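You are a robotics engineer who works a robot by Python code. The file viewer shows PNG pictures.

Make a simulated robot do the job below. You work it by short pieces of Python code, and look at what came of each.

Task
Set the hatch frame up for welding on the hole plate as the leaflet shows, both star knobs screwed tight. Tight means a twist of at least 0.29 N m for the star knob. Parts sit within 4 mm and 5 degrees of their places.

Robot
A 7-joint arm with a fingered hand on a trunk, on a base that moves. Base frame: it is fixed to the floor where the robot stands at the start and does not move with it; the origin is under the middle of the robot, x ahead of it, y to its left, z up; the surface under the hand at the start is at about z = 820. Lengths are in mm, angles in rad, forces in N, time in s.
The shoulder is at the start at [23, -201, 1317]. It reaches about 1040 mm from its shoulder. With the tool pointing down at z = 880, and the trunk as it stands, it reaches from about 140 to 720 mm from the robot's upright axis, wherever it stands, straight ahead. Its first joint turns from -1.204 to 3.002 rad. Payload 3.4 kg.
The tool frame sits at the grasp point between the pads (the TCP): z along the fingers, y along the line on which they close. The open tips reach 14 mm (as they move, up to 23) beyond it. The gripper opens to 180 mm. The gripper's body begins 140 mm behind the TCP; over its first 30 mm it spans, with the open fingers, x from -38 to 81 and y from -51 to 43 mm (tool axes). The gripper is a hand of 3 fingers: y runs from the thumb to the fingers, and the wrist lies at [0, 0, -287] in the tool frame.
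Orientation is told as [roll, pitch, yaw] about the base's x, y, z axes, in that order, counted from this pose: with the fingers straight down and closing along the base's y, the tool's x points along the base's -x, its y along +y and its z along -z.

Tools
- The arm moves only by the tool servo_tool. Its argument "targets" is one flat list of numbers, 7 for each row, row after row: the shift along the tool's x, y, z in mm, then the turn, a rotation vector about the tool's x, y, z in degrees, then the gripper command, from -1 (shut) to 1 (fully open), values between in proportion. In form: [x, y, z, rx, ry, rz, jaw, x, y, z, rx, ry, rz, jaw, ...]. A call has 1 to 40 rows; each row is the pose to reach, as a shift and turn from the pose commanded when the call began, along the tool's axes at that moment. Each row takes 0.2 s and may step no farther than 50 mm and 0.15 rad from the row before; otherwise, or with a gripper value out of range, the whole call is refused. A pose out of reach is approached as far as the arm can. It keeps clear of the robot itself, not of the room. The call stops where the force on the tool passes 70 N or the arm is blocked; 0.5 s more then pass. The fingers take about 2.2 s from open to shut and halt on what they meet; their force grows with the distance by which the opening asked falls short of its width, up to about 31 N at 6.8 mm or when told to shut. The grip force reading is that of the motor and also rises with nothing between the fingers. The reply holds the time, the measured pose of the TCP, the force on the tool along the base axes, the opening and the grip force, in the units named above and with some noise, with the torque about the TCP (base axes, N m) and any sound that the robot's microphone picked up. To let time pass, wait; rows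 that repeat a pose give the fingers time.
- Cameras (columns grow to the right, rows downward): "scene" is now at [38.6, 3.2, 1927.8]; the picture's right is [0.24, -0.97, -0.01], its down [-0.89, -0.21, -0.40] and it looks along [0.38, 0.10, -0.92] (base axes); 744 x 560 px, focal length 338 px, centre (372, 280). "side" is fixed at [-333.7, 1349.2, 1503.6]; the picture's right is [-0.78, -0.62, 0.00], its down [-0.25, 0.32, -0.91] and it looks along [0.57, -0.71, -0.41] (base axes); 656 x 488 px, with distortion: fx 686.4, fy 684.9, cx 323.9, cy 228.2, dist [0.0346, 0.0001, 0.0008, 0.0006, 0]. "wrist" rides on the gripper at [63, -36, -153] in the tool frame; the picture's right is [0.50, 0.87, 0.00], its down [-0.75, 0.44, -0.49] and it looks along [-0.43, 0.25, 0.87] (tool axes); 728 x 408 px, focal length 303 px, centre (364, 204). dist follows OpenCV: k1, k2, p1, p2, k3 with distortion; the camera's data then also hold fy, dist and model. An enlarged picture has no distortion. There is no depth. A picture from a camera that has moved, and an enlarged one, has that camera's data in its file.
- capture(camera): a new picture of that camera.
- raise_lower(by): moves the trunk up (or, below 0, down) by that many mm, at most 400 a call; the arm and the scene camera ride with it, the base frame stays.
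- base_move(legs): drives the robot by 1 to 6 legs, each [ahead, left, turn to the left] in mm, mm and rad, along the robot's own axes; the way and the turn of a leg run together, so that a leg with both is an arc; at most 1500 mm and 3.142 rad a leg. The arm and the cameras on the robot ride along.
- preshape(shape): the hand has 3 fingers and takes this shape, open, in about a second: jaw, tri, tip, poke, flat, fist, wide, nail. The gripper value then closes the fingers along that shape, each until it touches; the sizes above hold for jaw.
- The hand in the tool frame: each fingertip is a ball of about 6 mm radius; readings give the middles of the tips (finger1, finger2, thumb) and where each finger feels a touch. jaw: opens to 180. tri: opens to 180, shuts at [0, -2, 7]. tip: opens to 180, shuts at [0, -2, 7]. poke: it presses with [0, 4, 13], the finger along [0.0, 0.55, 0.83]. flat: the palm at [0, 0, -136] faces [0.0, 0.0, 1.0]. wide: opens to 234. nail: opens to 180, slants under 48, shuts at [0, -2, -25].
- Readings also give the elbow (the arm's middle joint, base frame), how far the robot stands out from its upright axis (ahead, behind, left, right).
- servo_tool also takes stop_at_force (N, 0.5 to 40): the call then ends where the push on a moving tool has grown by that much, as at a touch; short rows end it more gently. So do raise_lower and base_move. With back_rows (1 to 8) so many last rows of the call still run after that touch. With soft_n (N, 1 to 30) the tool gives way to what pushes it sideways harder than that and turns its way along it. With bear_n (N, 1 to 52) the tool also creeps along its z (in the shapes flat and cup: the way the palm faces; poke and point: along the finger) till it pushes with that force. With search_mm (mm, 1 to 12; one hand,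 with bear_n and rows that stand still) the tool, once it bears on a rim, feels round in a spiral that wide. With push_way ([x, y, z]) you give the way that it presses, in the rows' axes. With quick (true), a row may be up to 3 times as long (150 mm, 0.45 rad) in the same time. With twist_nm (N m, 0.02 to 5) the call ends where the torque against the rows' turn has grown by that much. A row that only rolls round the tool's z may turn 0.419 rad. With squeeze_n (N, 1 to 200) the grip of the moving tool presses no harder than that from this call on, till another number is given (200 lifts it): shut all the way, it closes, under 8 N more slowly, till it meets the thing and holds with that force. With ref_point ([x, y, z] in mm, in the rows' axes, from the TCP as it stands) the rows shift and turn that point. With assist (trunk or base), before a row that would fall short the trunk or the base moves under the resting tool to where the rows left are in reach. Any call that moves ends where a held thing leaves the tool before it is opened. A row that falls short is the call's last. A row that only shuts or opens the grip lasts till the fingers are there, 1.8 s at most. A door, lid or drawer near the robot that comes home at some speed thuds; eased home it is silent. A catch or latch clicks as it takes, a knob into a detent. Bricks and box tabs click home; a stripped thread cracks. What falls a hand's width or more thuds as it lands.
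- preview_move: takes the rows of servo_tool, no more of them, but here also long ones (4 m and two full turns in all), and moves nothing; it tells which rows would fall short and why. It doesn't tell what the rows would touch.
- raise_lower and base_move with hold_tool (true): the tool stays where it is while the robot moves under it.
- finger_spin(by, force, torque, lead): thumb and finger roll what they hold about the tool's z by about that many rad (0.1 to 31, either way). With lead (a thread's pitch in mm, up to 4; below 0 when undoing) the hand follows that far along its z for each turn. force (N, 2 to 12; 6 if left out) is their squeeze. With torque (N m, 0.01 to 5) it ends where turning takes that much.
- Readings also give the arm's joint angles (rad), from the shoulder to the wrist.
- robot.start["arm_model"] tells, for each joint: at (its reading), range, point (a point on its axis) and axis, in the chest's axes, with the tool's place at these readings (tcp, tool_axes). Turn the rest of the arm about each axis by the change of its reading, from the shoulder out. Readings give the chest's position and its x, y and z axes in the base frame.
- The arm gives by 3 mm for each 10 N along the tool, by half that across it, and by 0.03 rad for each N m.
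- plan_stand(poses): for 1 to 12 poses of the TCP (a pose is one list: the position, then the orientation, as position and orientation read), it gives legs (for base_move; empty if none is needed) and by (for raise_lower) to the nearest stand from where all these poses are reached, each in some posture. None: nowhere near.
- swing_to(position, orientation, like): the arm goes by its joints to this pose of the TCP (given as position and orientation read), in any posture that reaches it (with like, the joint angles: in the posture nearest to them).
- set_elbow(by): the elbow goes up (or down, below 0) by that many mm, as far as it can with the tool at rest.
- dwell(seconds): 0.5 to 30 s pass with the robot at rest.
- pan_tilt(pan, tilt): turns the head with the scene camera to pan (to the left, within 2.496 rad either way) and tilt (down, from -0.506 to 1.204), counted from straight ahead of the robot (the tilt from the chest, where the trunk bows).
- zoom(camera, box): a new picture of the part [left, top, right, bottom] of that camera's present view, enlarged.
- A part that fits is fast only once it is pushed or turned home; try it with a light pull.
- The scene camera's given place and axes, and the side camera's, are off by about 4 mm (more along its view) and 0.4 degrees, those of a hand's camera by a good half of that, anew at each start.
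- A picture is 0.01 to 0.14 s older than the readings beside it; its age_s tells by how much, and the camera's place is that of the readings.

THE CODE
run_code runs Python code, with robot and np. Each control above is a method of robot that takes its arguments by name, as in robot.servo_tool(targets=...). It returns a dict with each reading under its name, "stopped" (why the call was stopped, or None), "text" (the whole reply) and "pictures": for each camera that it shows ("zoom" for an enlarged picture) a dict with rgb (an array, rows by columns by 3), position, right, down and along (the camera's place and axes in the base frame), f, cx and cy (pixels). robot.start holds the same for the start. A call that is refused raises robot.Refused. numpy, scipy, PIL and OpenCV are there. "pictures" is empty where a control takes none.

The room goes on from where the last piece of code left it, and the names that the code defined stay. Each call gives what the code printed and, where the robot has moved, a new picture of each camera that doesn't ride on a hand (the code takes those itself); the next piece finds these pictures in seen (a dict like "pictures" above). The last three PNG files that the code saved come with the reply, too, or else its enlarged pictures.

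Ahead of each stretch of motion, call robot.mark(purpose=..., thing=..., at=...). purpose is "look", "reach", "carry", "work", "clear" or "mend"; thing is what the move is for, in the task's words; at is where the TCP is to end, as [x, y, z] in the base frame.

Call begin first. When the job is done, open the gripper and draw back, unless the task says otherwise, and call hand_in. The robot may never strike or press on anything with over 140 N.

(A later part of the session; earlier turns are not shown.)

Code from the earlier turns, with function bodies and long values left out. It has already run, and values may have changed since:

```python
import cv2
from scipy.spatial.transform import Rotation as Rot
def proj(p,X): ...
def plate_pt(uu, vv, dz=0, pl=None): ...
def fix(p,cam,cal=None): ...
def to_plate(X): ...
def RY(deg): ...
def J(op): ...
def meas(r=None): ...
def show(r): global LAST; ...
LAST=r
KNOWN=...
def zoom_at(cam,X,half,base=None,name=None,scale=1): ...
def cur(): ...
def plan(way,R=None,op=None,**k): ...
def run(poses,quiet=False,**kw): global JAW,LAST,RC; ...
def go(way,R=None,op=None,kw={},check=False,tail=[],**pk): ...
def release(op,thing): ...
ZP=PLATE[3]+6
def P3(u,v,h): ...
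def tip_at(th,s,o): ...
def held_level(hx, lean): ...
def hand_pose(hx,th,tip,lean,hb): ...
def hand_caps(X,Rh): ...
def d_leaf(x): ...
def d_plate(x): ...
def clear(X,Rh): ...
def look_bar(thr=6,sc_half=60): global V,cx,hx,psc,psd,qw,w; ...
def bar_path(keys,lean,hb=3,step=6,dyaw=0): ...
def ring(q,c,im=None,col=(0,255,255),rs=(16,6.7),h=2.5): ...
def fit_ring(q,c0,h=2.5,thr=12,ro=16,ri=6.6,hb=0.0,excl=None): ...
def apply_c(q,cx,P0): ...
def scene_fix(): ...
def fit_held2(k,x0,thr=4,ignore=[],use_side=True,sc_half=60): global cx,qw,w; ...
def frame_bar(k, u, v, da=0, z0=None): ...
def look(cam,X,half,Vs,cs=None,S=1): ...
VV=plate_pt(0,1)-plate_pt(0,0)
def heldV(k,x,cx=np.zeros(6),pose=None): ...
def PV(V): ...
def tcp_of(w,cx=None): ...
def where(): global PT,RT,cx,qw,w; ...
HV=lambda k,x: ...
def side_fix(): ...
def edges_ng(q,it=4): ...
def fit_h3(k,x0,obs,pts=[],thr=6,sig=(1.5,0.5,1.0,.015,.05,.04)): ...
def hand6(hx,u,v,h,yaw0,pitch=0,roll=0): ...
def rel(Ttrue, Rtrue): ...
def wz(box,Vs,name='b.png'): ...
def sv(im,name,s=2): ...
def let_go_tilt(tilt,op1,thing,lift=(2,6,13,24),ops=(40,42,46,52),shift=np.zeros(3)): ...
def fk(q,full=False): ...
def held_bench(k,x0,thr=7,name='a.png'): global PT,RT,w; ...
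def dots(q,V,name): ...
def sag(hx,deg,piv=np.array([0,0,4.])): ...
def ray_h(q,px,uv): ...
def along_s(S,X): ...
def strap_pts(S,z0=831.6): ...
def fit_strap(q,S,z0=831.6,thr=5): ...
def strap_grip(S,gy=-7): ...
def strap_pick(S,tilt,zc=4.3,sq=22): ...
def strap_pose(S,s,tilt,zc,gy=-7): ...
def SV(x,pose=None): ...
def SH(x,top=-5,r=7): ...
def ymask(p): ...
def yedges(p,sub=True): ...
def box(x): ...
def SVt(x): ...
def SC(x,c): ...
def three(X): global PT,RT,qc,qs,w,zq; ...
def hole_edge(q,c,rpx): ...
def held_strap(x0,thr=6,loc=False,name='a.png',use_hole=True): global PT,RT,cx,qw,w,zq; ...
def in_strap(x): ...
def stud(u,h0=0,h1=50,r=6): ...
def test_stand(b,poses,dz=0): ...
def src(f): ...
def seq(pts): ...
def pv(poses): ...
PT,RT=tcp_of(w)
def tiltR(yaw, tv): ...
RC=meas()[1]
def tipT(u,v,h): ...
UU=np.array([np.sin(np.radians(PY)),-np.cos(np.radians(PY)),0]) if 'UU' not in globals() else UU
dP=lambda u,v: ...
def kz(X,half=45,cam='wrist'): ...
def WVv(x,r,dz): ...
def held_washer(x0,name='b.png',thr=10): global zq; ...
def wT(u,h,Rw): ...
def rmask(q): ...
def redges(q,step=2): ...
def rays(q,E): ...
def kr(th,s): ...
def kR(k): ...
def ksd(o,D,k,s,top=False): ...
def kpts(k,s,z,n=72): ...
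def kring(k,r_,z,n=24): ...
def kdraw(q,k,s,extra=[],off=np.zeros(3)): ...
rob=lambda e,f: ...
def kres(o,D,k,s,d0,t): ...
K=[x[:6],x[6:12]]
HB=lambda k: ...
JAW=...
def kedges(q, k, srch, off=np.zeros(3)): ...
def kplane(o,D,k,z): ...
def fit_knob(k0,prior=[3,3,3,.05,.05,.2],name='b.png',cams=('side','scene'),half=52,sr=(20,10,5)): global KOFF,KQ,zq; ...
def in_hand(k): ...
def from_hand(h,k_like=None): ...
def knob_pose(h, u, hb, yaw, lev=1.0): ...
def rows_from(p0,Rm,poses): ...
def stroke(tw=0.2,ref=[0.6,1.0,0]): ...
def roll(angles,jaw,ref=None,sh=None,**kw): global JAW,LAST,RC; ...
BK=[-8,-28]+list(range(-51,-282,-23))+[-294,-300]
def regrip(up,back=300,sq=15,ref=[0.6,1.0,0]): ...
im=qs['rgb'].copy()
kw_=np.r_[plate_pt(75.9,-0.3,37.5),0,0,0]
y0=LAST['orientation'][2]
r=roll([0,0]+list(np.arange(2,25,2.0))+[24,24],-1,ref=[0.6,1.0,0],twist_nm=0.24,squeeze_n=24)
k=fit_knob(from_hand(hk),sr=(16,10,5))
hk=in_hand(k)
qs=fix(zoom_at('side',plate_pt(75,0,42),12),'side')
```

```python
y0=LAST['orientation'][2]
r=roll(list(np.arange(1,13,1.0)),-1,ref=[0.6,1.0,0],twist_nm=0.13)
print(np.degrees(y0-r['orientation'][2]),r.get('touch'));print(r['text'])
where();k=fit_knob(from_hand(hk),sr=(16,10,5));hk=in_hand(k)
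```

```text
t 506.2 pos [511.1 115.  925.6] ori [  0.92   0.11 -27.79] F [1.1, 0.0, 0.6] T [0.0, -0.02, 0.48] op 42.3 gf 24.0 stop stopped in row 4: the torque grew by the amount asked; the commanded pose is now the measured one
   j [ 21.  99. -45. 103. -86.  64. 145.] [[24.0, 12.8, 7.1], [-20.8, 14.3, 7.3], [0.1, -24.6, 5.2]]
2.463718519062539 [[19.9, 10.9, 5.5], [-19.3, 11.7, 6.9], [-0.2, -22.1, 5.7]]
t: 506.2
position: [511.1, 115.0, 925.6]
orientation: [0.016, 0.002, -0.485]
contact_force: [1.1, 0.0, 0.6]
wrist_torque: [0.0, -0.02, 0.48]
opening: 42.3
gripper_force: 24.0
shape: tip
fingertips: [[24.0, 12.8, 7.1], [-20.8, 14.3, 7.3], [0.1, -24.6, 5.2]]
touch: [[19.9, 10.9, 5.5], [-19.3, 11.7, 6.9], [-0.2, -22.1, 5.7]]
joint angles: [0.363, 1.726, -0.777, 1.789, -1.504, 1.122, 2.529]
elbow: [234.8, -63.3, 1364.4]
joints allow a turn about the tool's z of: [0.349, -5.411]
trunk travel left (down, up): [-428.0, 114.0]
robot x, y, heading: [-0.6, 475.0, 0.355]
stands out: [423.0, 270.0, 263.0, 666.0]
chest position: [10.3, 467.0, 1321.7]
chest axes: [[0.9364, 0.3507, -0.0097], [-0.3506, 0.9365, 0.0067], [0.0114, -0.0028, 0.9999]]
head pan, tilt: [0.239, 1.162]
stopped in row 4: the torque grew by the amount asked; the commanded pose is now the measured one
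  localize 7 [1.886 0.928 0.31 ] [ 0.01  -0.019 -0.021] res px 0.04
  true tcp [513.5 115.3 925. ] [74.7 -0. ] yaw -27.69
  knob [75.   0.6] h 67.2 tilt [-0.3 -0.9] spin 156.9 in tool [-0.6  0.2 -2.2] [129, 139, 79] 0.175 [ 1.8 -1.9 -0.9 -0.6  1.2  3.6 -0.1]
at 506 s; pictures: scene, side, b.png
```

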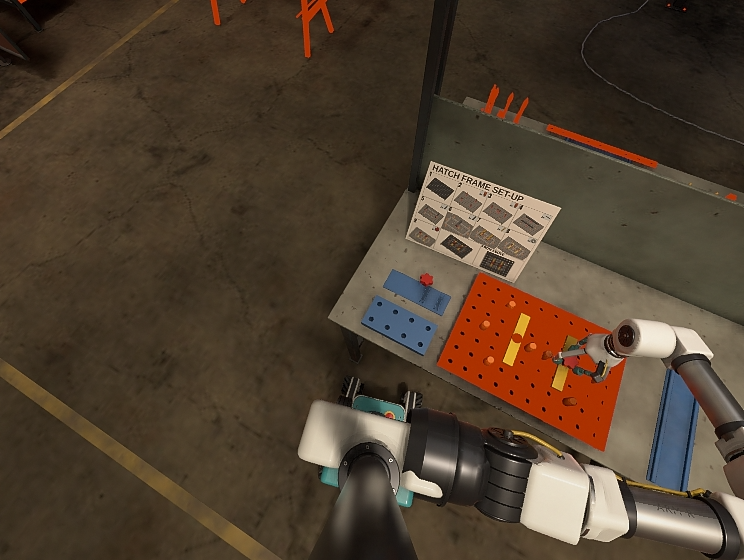

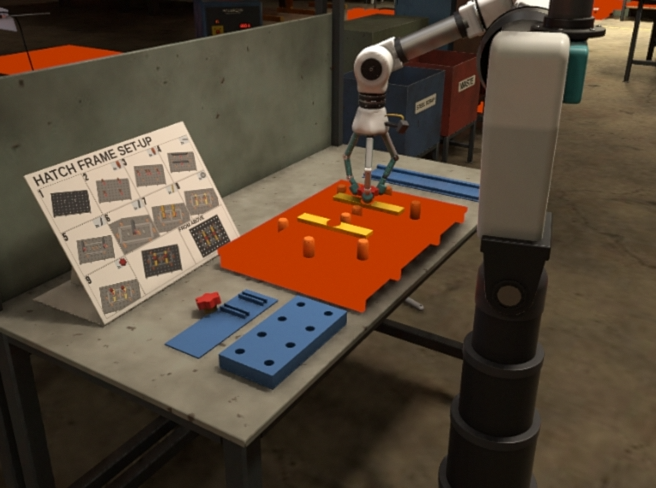

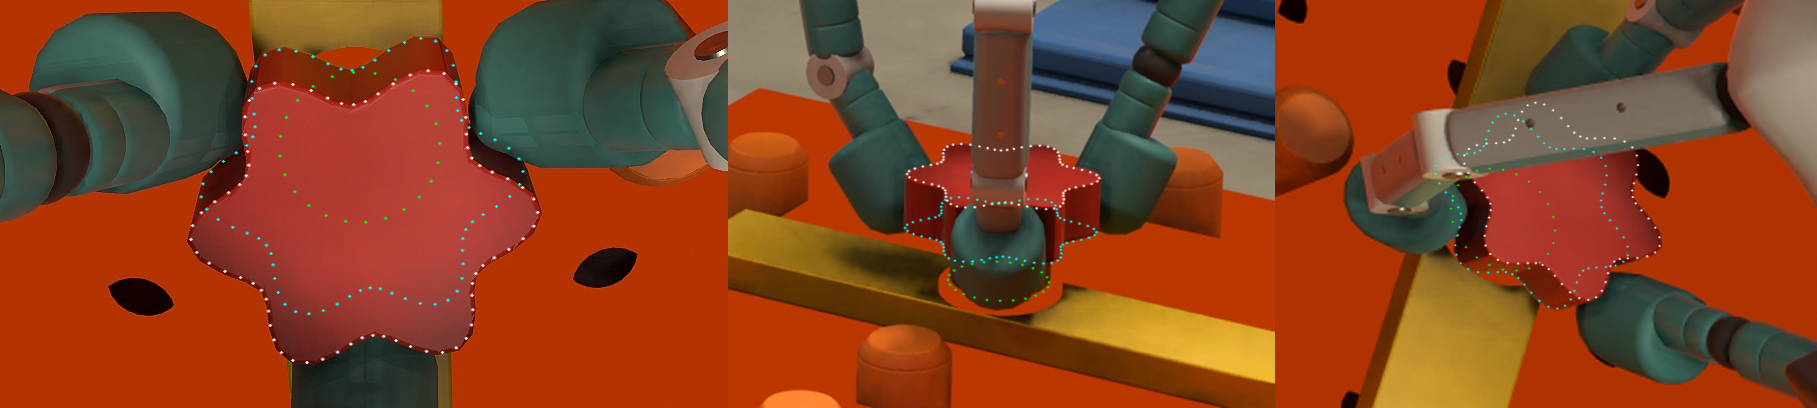

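```python
r=release(56,'star knob');print(r['fingertips'],r.get('touch'))
where();kR1=fit_knob(k,sr=(10,5),name='a.png')
k=K[1].copy();Rk=Rot.from_rotvec([k[3],k[4],0]).as_matrix()@RY(np.degrees(k[5])+120);P0,Rm=cur();ax=kR(k)[:,2]
KC=np.array([-0.9,-0.6,-1.8]);Tg=k[:3]-Rk@KC
robot.mark(purpose='reach',thing='second star knob',at=[float(v) for v in Tg])
way=[P0+[0,0,52],P3(-340,85,140),Tg+ax*42]
# turn the long way round explicitly (yaw rises from -28 to 147)
def path_turn(way,y0,y1,tilt0,tilt1,turn=(0.1,0.92),op=None,**kw):
    p0,Rm=cur();n=1
    while True:
        ps=plan(way,None,op,minrows=n,**kw);n=len(ps)
        pts=np.array([p0]+[p for p,_,_ in ps]);s=np.r_[0,np.cumsum(np.linalg.norm(np.diff(pts,axis=0),axis=1))]
        i0=np.searchsorted(s,turn[0]*s[-1]);i1=np.searchsorted(s,turn[1]*s[-1]);f=np.clip((np.arange(n+1)-i0+1)/(i1-i0+1),0,1)
        Rs=[Rot.from_rotvec(np.r_[np.array(tilt0)*(1-a)+np.array(tilt1)*a,0]).as_matrix()@RY(y0+(y1-y0)*a) for a in f];Rs[0]=Rm
        if max(Rot.from_matrix(a.T@b).magnitude() for a,b in zip(Rs,Rs[1:]))<0.146: break
        n+=1
    return [(p,R_,j) for (p,_,j),R_ in zip(ps,Rs[1:])]
def yaw_tilt(Rm):
    z=-Rm[:,2];a=np.cross([0,0,1],z);rv=a/max(np.linalg.norm(a),1e-9)*np.arcsin(np.linalg.norm(a));R_=Rot.from_rotvec(rv).as_matrix().T@Rm
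    return np.degrees(np.arctan2(-R_[0,1],R_[1,1])),rv[:2]
y0,t0=yaw_tilt(Rm);print(y0,t0)
poses=path_turn(way,y0,np.degrees(k[5])+120,t0,k[3:5],turn=(0.05,0.985),rad=40);print(len(poses))
print(np.array([np.r_[to_plate(p),p[2]-ZP,yaw_tilt(R_)[0]] for p,R_,_ in poses]).round(0).tolist())
t=robot.preview_move(targets=rows_from(P0,Rm,poses+[(Tg,Rk,JAW)]))['text'];print(t)
```

```text
t 508.0 pos [511.4 114.9 925.7] ori [  0.74   0.17 -28.36] F [-0.4, 0.3, 0.3] T [0.0, 0.03, -0.01] op 56.6 gf 0.1 stop None
[[30.0, 16.8, 6.2], [-29.7, 16.9, 7.4], [0.0, -34.7, 7.2]] None
  localize 6 [1.349 1.045 0.039] [-0.015  0.047  0.025] res px 0.14
  true tcp [513.7 115.  925. ] [75.   0.1] yaw -28.39
  knob [75.1  0.3] h 67.5 tilt [-0.1 -0.1] spin 157.8 in tool [-0.2  0.1 -2.5] [141, 128, 83] 0.138 [ 0.8 -1.3 -0.5 -0.3  0.4  2.1 -0.2]
-27.846686194455394 [ 0.015 -0.005]
25
[[75.0, -2.0, 69.0, -28.0], [75.0, -2.0, 77.0, -28.0], [74.0, -2.0, 90.0, -28.0], [66.0, -0.0, 106.0, -20.0], [46.0, 4.0, 115.0, -11.0], [20.0, 9.0, 115.0, -3.0], [-8.0, 15.0, 114.0, 5.0], [-36.0, 21.0, 112.0, 14.0], [-63.0, 27.0, 111.0, 22.0], [-91.0, 33.0, 110.0, 30.0], [-119.0, 38.0, 109.0, 39.0], [-146.0, 44.0, 107.0, 47.0], [-174.0, 50.0, 106.0, 55.0], [-201.0, 56.0, 105.0, 64.0], [-229.0, 62.0, 103.0, 72.0], [-257.0, 68.0, 102.0, 80.0], [-284.0, 73.0, 101.0, 89.0], [-312.0, 79.0, 99.0, 97.0], [-339.0, 83.0, 90.0, 105.0], [-361.0, 85.0, 75.0, 114.0], [-377.0, 85.0, 59.0, 122.0], [-390.0, 85.0, 46.0, 130.0], [-399.0, 85.0, 36.0, 138.0], [-404.0, 85.0, 31.0, 147.0], [-406.0, 85.0, 28.0, 147.0]]
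every row is in reach
fingertips at the last pose, as now bent (base frame): [[555.0, 570.0, 836.0], [507.0, 603.0, 847.0], [558.0, 629.0, 833.0]]
at 508 s; pictures: scene, side, a.png
```

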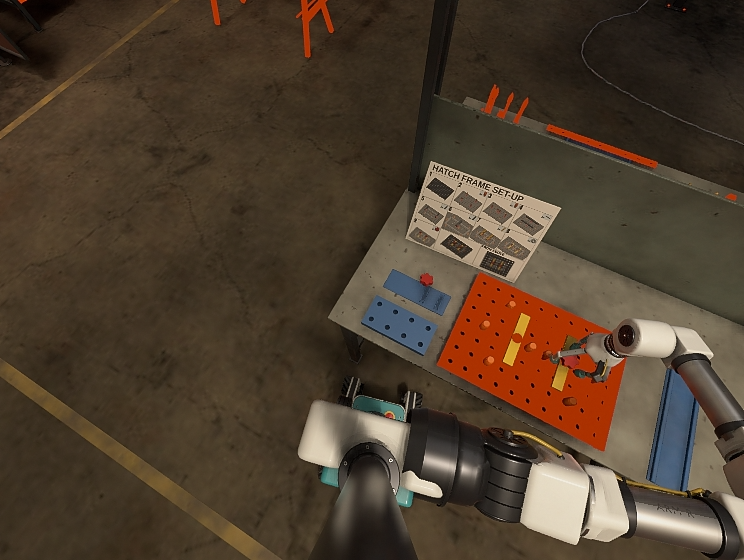

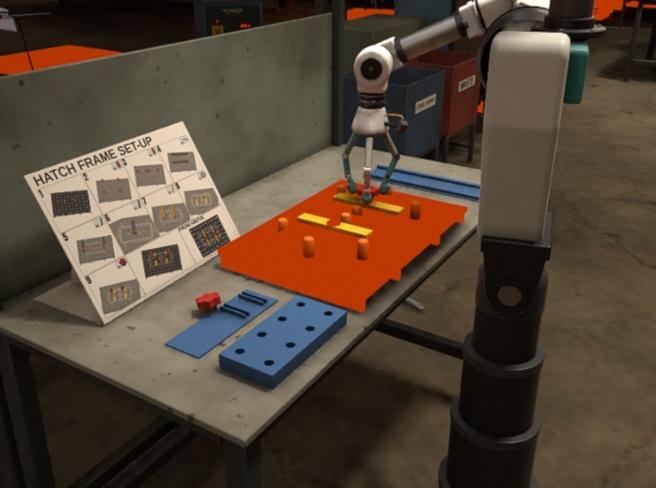

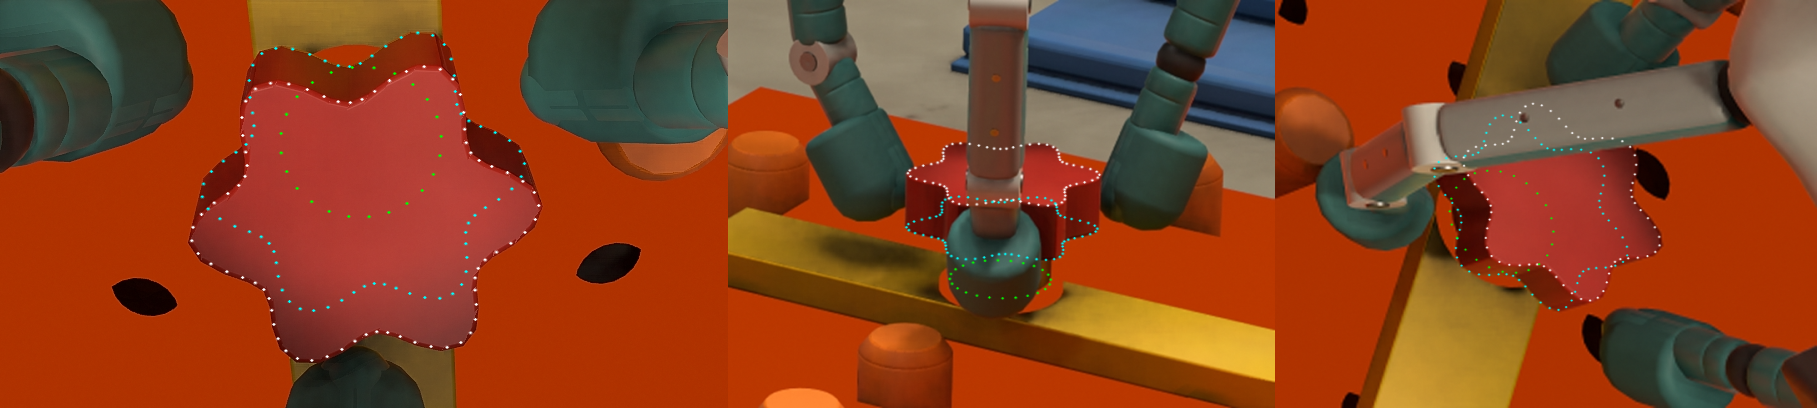

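```python
r=run(poses);print(r['fingertips'],np.degrees(r['joint angles']).round())
where();k=fit_knob(k,sr=(24,12,5));print(np.degrees(Rot.from_matrix(RT.T@kR(k)@RY(120)).as_rotvec()))
```

```text
t 513.5 pos [552.3 601.3 886.8] ori [  9.57 -11.57 145.47] F [-0.5, -0.3, 0.2] T [-0.04, -0.04, 0.03] op 56.6 gf 0.1 stop None
[[30.0, 16.8, 6.2], [-29.7, 16.9, 7.4], [0.0, -34.7, 7.2]] [  66.   23.  -69.   63. -103.   98.    0.]
  few holes
  true tcp [551.5 600.7 886.3] [-404.   89.] yaw 147.4
  knob [-408.4   73. ] h -9.4 tilt [-1.8 13.7] spin 26.8 in tool [-7.5  0.7 38.6] [170, 177, 132] 0.12 [-5.4  3.3  3.8 -0.7  0.8 -1.1 -0.3]
[ 0.343  1.264 -0.292]
at 513 s; pictures: scene, side, b.png
```

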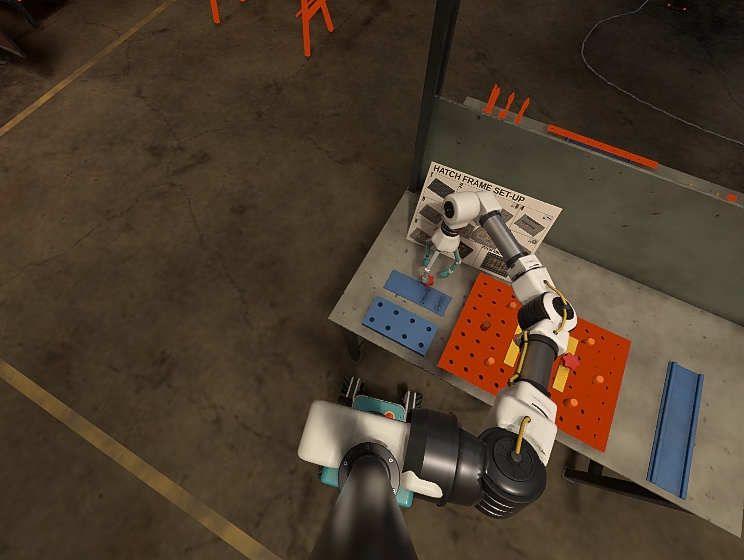

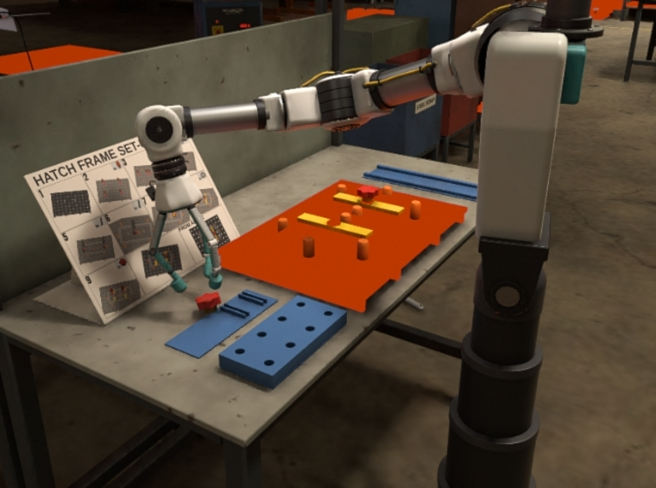

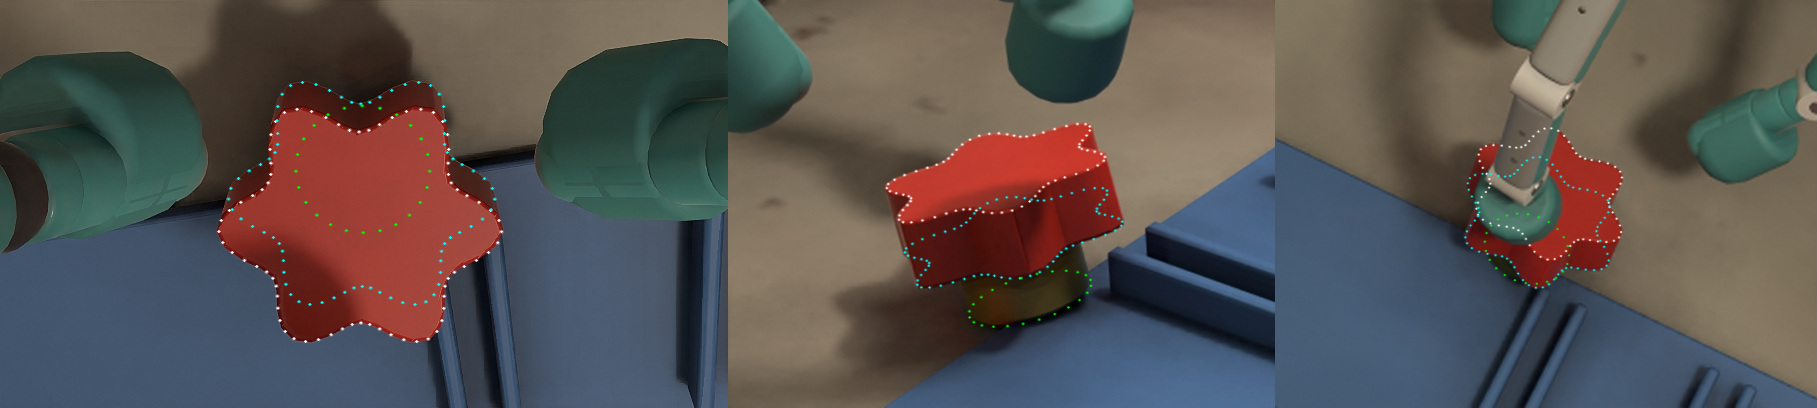

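```python
kk=k.copy();kk[3:5]=(k[3:5]+K[1][3:5])/2
Rk=Rot.from_rotvec([kk[3],kk[4],0]).as_matrix()@RY(np.degrees(kk[5])+120);ax=kR(kk)[:,2];KC=np.array([-0.9,-0.6,-1.5])
T1,R1=rel(k[:3]-Rk@KC,Rk);P0,Rm=cur()
r=go([T1+ax*24,T1],R1,None,kw=dict(stop_at_force=3),rad=10,turn=(0,0.4),vmax=7,acc=2.5);print(r['fingertips'],r.get('touch'))
where();k=fit_knob(k,sr=(24,12,5));print(np.degrees(Rot.from_matrix(RT.T@kR(k)@RY(120)).as_rotvec()))
```

```text
t 515.8 pos [536.6 603.3 849.6] ori [  9.   -10.26 146.1 ] F [-0.5, -0.8, -1.0] T [0.01, 0.02, 0.01] op 56.6 gf 0.0 stop None
[[30.0, 16.8, 6.2], [-29.7, 16.9, 7.4], [0.0, -34.7, 7.2]] None
  few holes
  true tcp [536.3 604.3 850.2] [-409.1   74.2] yaw 147.77
  knob [-409.   74.] h -8.4 tilt [-1.9 14.1] spin 27.0 in tool [-0.3  0.4 -1.3] [167, 150, 120] 0.124 [ 0.5 -0.1  1.1  0.6  1.5 -0.8 -0.2]
[-0.401 -0.249 -0.021]
at 516 s; pictures: scene, side, b.png
```

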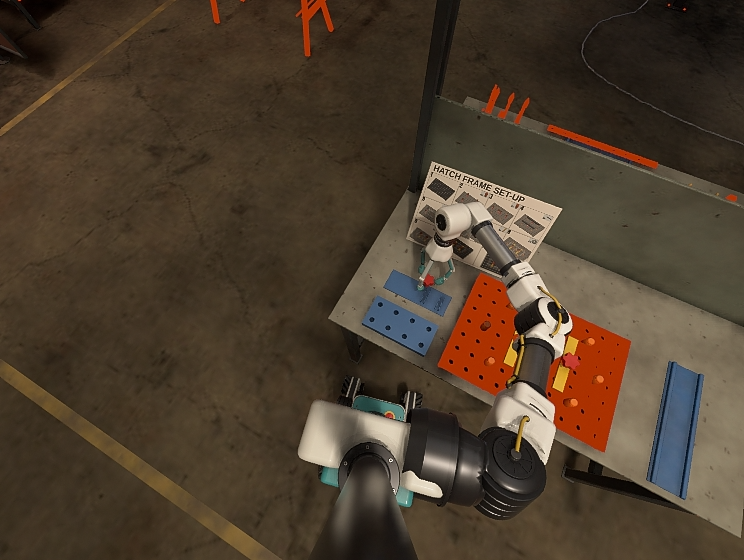

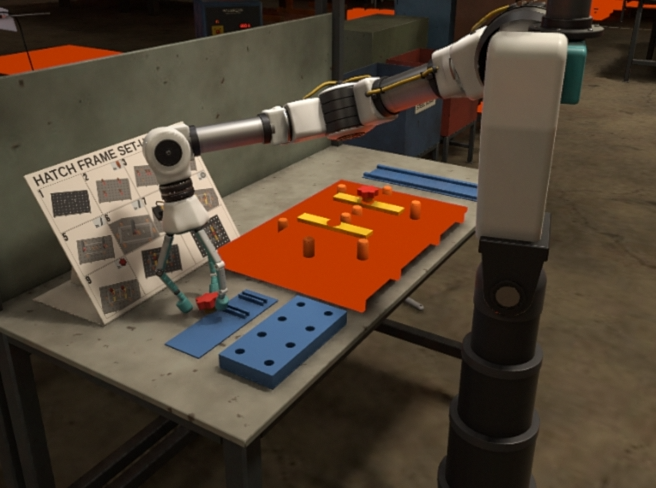

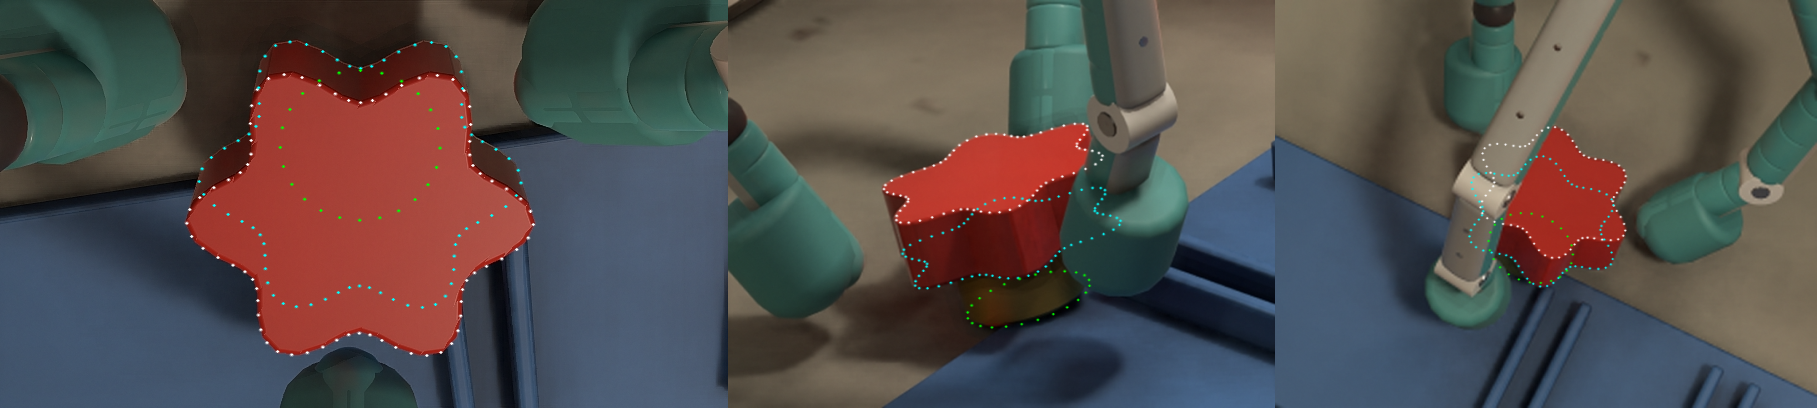

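```python
hk=in_hand(k);P0,Rm=cur()
r=run([(P0,Rm,-1.0)]*4,squeeze_n=15);print(r['fingertips'],r.get('touch'))
if r.get('touch') and all(r['touch']) and r['gripper_force']>12:
    robot.mark(purpose='carry',thing='second star knob',at=[float(v) for v in plate_pt(-75,0,74)])
    P0,Rm=cur();r=go([P0+[0,0,40]],None,None,vmax=20,acc=6);print(r['fingertips'],r.get('touch'))
where();k=fit_knob(from_hand(hk),sr=(20,10,5));hk=in_hand(k);print(hk[1][:,2])
```

```text
t 517.5 pos [536.6 603.3 849.2] ori [  8.88 -10.26 146.05] F [0.1, 0.2, -0.1] T [0.01, -0.02, 0.0] op 41.1 gf 14.7 stop None
[[23.7, 12.9, 7.5], [-23.0, 13.6, 7.3], [0.1, -24.0, 5.3]] [[20.2, 11.5, 7.4], [-20.5, 11.0, 6.6], [0.0, -20.8, 6.0]]
t 519.0 pos [537.3 603.  889.6] ori [  8.88 -10.26 146.1 ] F [-0.1, -0.9, 0.1] T [-0.02, -0.05, 0.0] op 41.1 gf 14.8 stop None
[[23.7, 12.9, 7.5], [-22.1, 13.3, 7.3], [0.1, -24.0, 5.3]] [[20.2, 11.3, 6.7], [-20.2, 9.9, 7.0], [-0.7, -20.9, 6.4]]
  few holes
  true tcp [536.1 603.4 889. ] [-408.3   74. ] yaw 147.65
  knob [-408.1   74.1] h 31.0 tilt [-1.5 13.3] spin 26.9 in tool [-0.1  0.4 -1.9] [159, 128, 105] 0.13 [-2.6  1.3  2.8 -0.1  0.7 -0.1 -0.2]
[-0.003  0.005 -1.   ]
at 519 s; pictures: scene, side, b.png
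```

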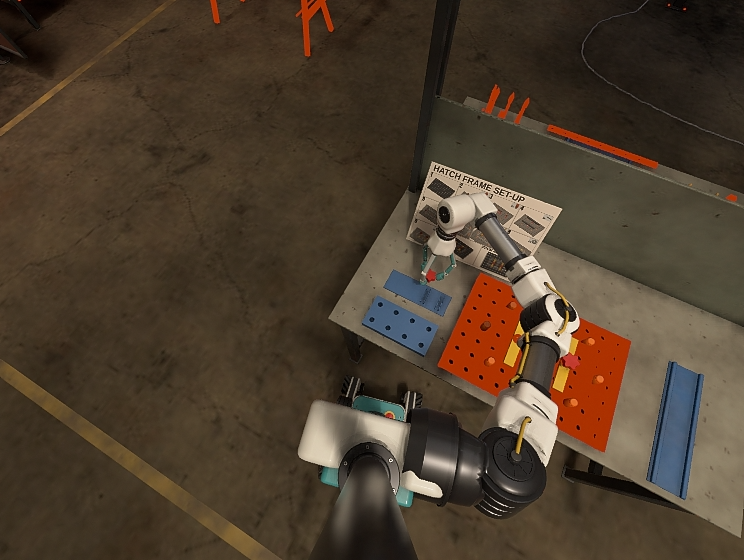

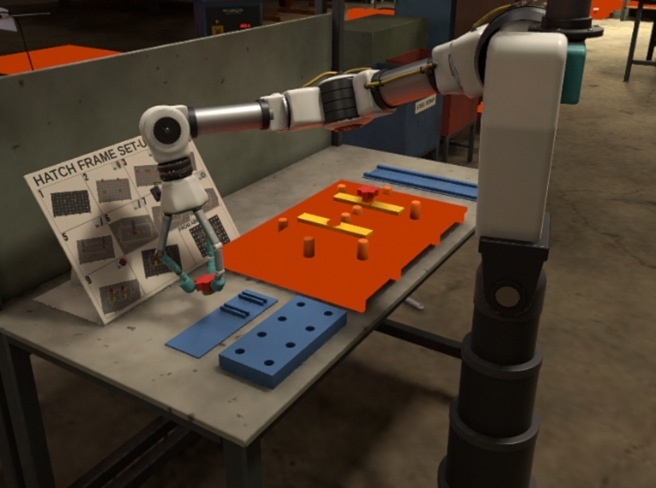

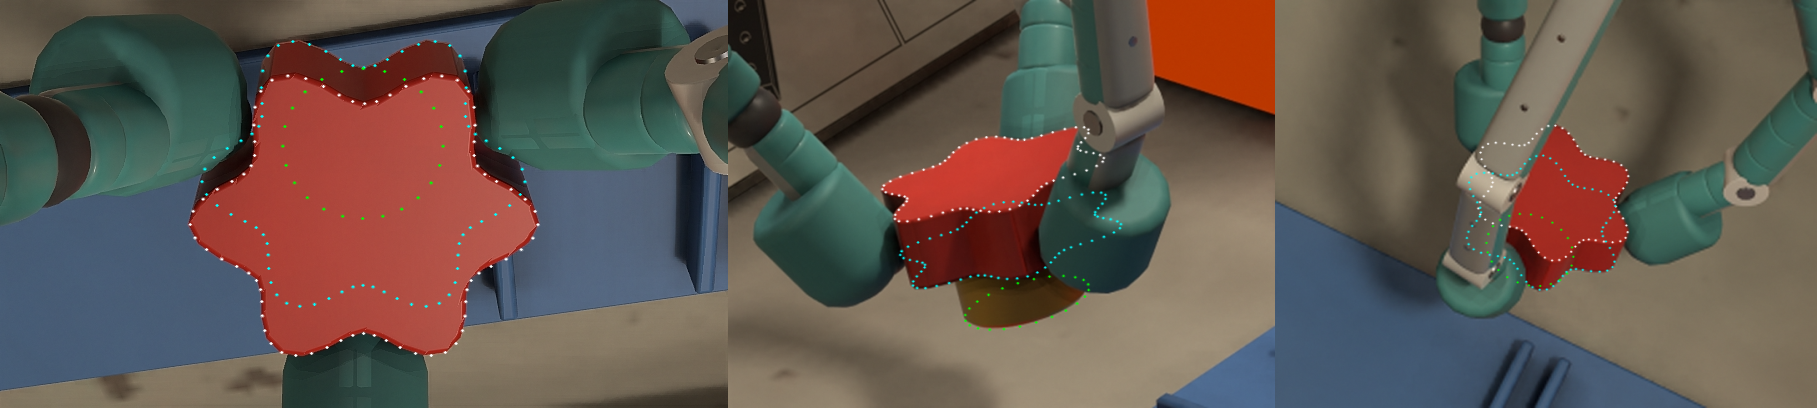

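```python
Tt,Rt=knob_pose(hk,-75,60,294,0.5);P0,Rm=cur();y0,t0=yaw_tilt(Rm);y1,t1=yaw_tilt(Rt);y1%=360
way=[P0+[0,0,78]+UU*40-VV*12,Tt+[0,0,26]-UU*45+VV*8,Tt]
poses=path_turn(way,y0,y1,t0,t1,turn=(0.01,0.995),rad=45,vmax=40,acc=9);print(len(poses))
print(np.array([np.r_[to_plate(p),p[2]-27-ZP,yaw_tilt(R_)[0]] for p,R_,_ in poses]).round(0).tolist())
spin=[(Tt-[0,0,12],Rt@Rot.from_euler('z',a,degrees=True).as_matrix(),-1.0) for a in range(20,301,20)]
t=robot.preview_move(targets=rows_from(P0,Rm,poses+spin))['text'];print(t)
if 'fall short' not in t:
    r=run(poses);print(r['fingertips'],r.get('touch'),np.degrees(r['joint angles']).round(),r["joints allow a turn about the tool's z of"] if "joints allow a turn about the tool's z of" in r else '')
    where();k=fit_knob(from_hand(hk),sr=(12,8,5));Bk=k[:3]-kR(k)[:,2]*28.7;print(to_plate(Bk),Bk[2]-ZP)
    k_=from_hand(hk);Bk=k_[:3]-kR(k_)[:,2]*28.7;print(to_plate(Bk),Bk[2]-ZP,np.degrees(k_[3:5]))
```

```text
19
[[-406.0, 75.0, 5.0, 147.0], [-403.0, 74.0, 12.0, 155.0], [-397.0, 72.0, 24.0, 163.0], [-389.0, 70.0, 39.0, 172.0], [-377.0, 66.0, 57.0, 180.0], [-357.0, 61.0, 74.0, -172.0], [-330.0, 55.0, 81.0, -164.0], [-301.0, 48.0, 82.0, -156.0], [-273.0, 42.0, 83.0, -148.0], [-244.0, 36.0, 83.0, -139.0], [-216.0, 29.0, 84.0, -131.0], [-187.0, 23.0, 84.0, -123.0], [-159.0, 16.0, 85.0, -115.0], [-133.0, 11.0, 82.0, -107.0], [-112.0, 7.0, 77.0, -99.0], [-96.0, 3.0, 71.0, -90.0], [-84.0, 1.0, 65.0, -82.0], [-78.0, 0.0, 61.0, -74.0], [-75.0, -0.0, 60.0, -66.0]]
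every row is in reach
fingertips at the last pose, as now bent (base frame): [[473.0, 280.0, 927.0], [517.0, 275.0, 928.0], [492.0, 241.0, 928.0]]
t 523.3 pos [494.2 265.2 947.5] ori [  0.17  -0.29 -66.41] F [-0.1, 0.6, -0.5] T [-0.04, 0.01, 0.0] op 41.4 gf 15.5 stop None
[[23.7, 12.9, 7.5], [-22.1, 13.3, 7.3], [0.1, -24.0, 5.3]] [[19.4, 11.0, 7.2], [-20.3, 11.4, 7.0], [-0.3, -20.8, 6.1]] [  59.   81.  -69.  114.  -99.   83. -151.] [5.585, -0.349]
  localize 12 [ 0.439 -0.419  0.75 ] [-0.013  0.052 -0.062] res px 0.12
  true tcp [495.7 265.3 946.2] [-76.3  -1.9] yaw -66.42
  knob [-76.3  -1.2] h 86.5 tilt [-1.6 -0.9] spin 173.3 in tool [-0.3  0.6 -0.3] [123, 128, 78] 0.159 [-0.9  1.5  1.1  3.  -1.6 -4.9 -0.1]
[-75.449  -0.851] 57.86126528222792
[-76.327  -1.522] 59.432643020018304 [-0.114 -0.037]
at 523 s; pictures: scene, side, b.png
```

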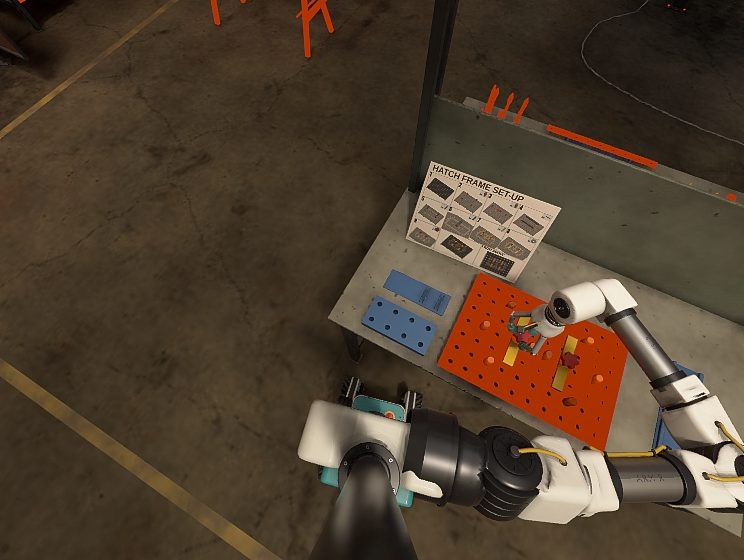

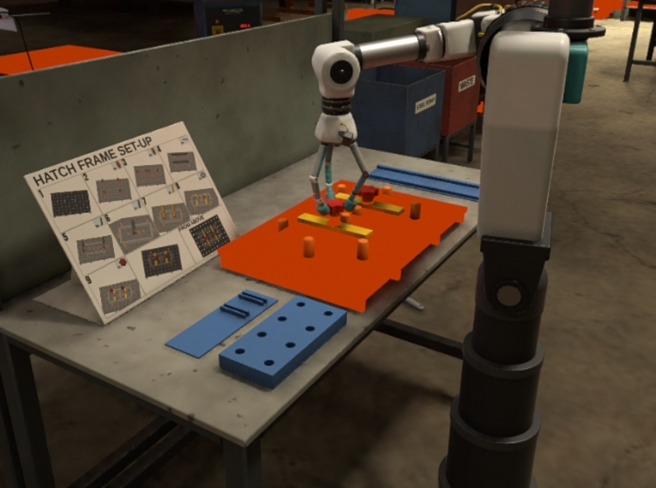

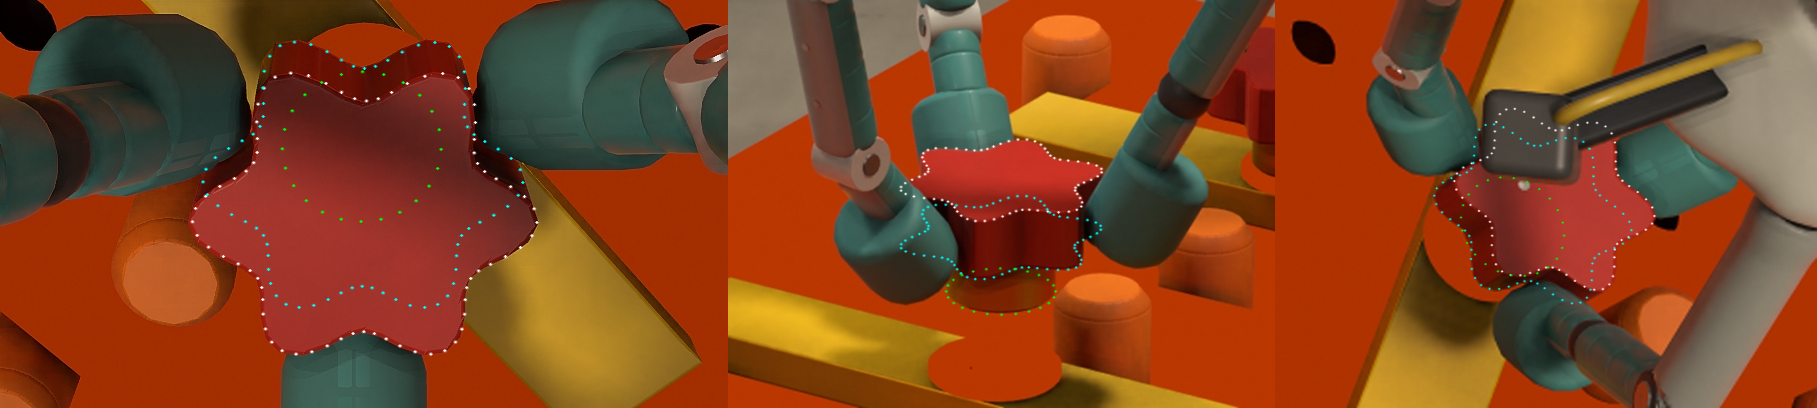

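```python
hk=(hk[0]+[-0.1,0.1,0],hk[1])
T1,R1=rel(*knob_pose(hk,-75,54.5,294,0.5));P0,Rm=cur();print(T1-P0)
poses=[(P0+(T1-P0)*[0.6,0.6,0.4],R1,-1.0),(P0+(T1-P0)*[1,1,0.75],R1,-1.0),(T1,R1,-1.0)]+[(T1+[0,0,-z],R1,-1.0) for z in np.arange(1.5,15,1.5)]
r=run(poses,stop_at_force=3);print(r['fingertips'],r.get('touch'))
where();k=fit_knob(from_hand(hk),sr=(12,8,5));Bk=k[:3]-kR(k)[:,2]*28.7;print(to_plate(Bk),Bk[2]-ZP)
k_=from_hand(hk);Bk=k_[:3]-kR(k_)[:,2]*28.7;print(to_plate(Bk),Bk[2]-ZP)
qs=fix(zoom_at('side',plate_pt(-75,0,52),22),'side');sv(qs['rgb'],'a.png')
```

```text
[ 1.623 -1.172 -4.932]
t 525.9 pos [496.5 264.1 934.5] ori [  0.     0.34 -65.83] F [-1.3, 0.3, -0.9] T [0.0, 0.0, 0.02] op 41.0 gf 15.3 stop stopped in row 11: the force on the tool changed by as much as was asked; the commanded pose now lies on the row's line, as far along as the tool got
[[23.8, 12.4, 6.6], [-22.1, 13.3, 7.3], [0.0, -25.7, 6.4]] [[20.4, 10.1, 7.1], [-18.5, 11.2, 6.8], [-0.4, -21.2, 6.2]]
  localize 12 [1.186 1.109 1.328] [-0.021 -0.023  0.022] res px 0.15
  true tcp [497.8 264.4 934.7] [-75.2   0.1] yaw -65.82
  knob [-75.    0.3] h 75.0 tilt [-0.7 -0.8] spin 174.8 in tool [-0.2  0.1 -0.2] [128, 129, 78] 0.147 [-1.5  2.4  1.5  2.6 -1.6 -4.2 -0.2]
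[-74.629   0.655] 46.328686717169376
[-75.332   0.418] 47.96129757810377
at 526 s; pictures: scene, side, b.png, a.png
```

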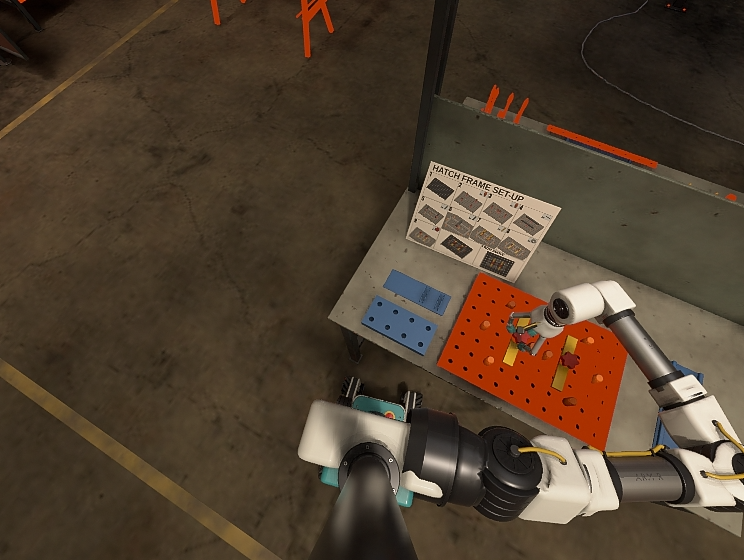

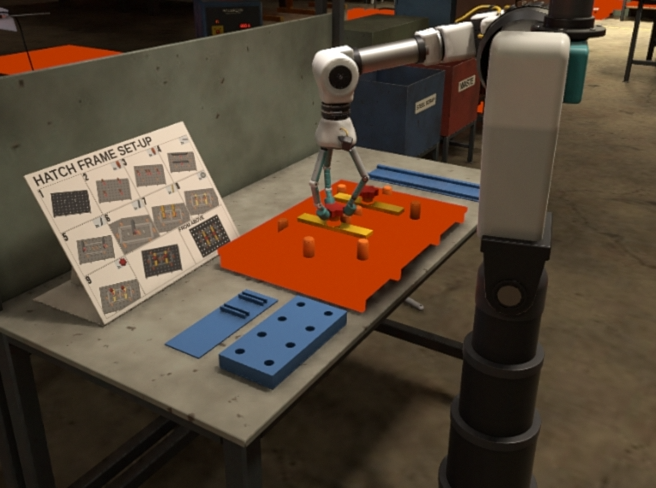

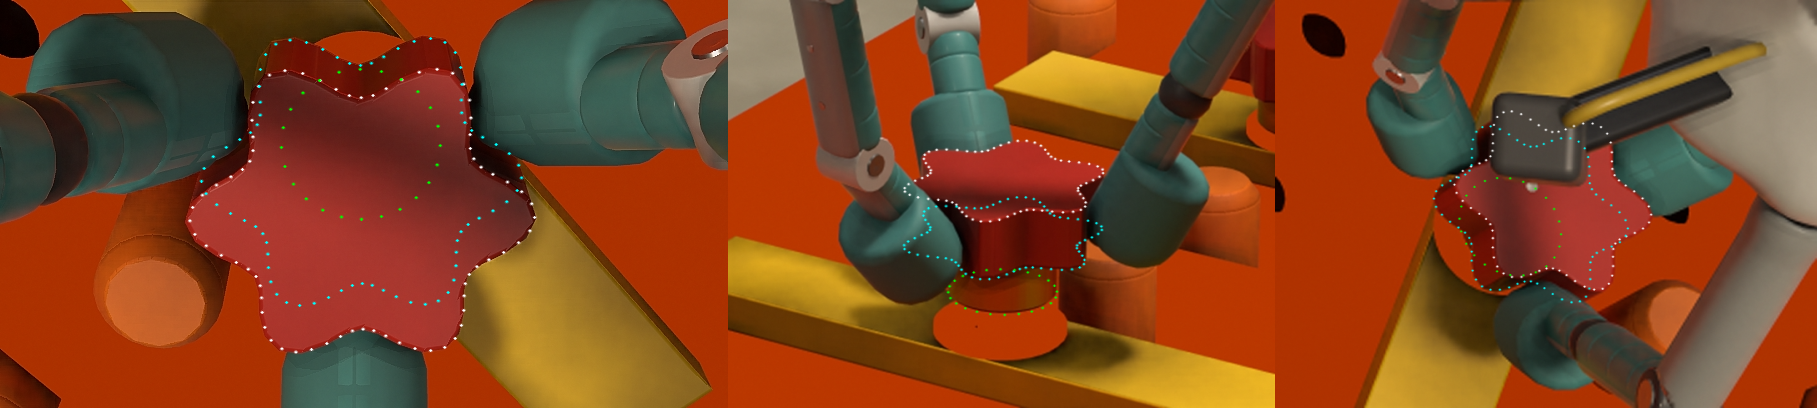

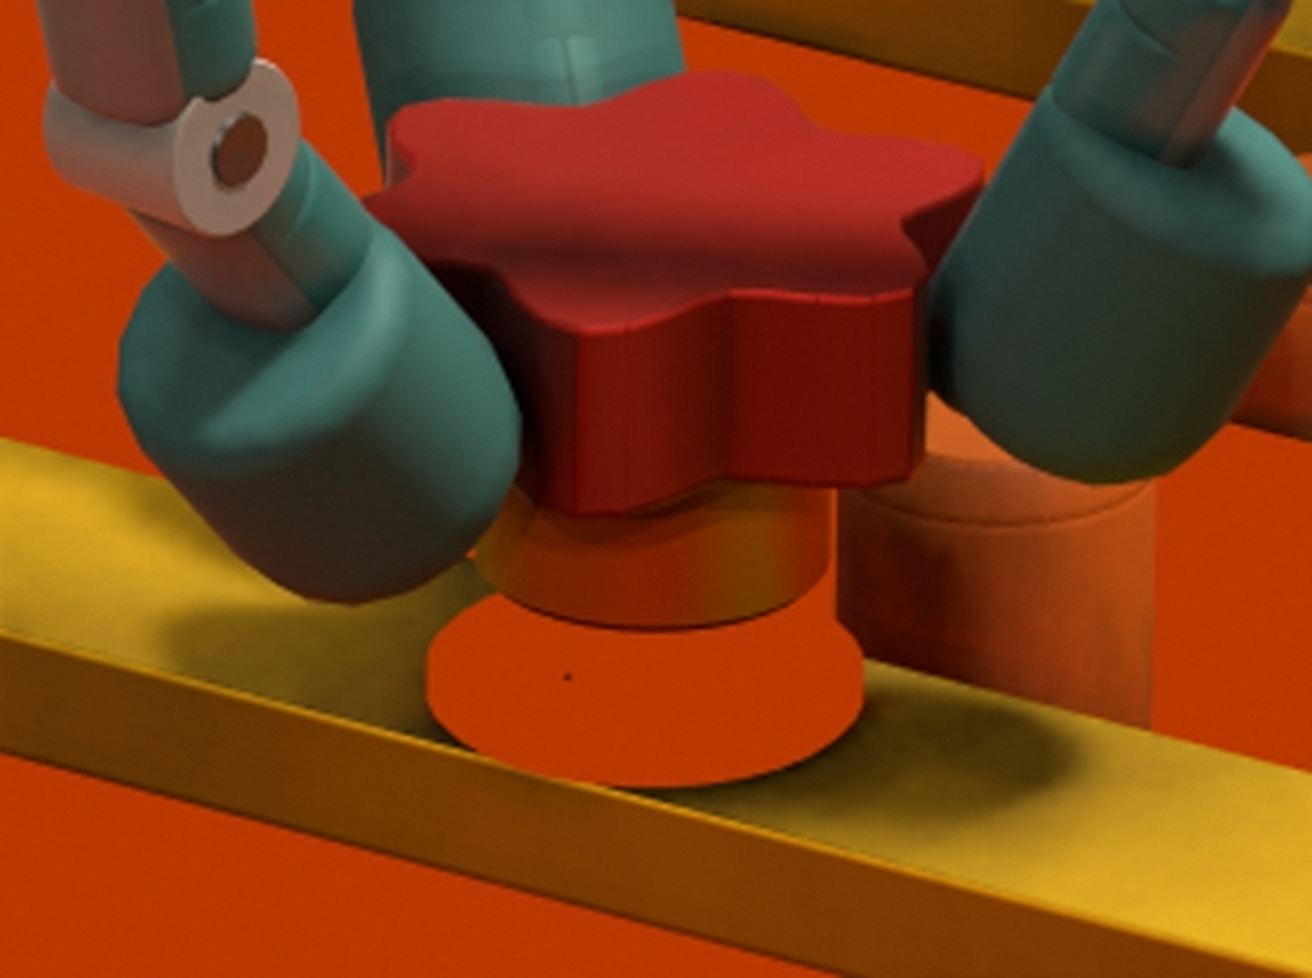

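```python
robot.mark(purpose='work',thing='second star knob',at=[float(v) for v in plate_pt(-75,0,65)])
ref=[0.6,0.8,0];h0=k[2];r=stroke(ref=ref)
where();k=fit_knob(from_hand(hk),sr=(16,10,5));hk=in_hand(k);print(k[2]-h0)
qs=fix(zoom_at('side',plate_pt(-75,0,52),22),'side');sv(qs['rgb'],'a.png')
```

```text
t 530.0 pos [496.9 263.3 934.2] ori [ 0.    0.23 -5.84] F [-1.5, -0.7, 1.2] T [0.01, 0.05, 0.08] op 41.5 gf 15.0 stop None
   j [  47.   80.  -56.  112. -101.   84.  147.] [[23.8, 12.4, 6.6], [-21.9, 12.4, 6.9], [0.0, -25.7, 6.4]]
  localize 8 [ 0.216  0.118 -0.389] [0.005 0.058 0.022] res px 0.66
  true tcp [497.5 264.3 933.2] [-75.2  -0.2] yaw -5.81
  knob [-74.8  -0.1] h 74.6 tilt [-0.7 -0.6] spin -125.5 in tool [-0.2 -0.3 -1.3] [131, 120, 73] 0.16 [-2.   1.6  2.4  0.6 -0.9  0.5 -0.1]
-0.44019847462413964
at 530 s; pictures: scene, side, b.png, a.png
```

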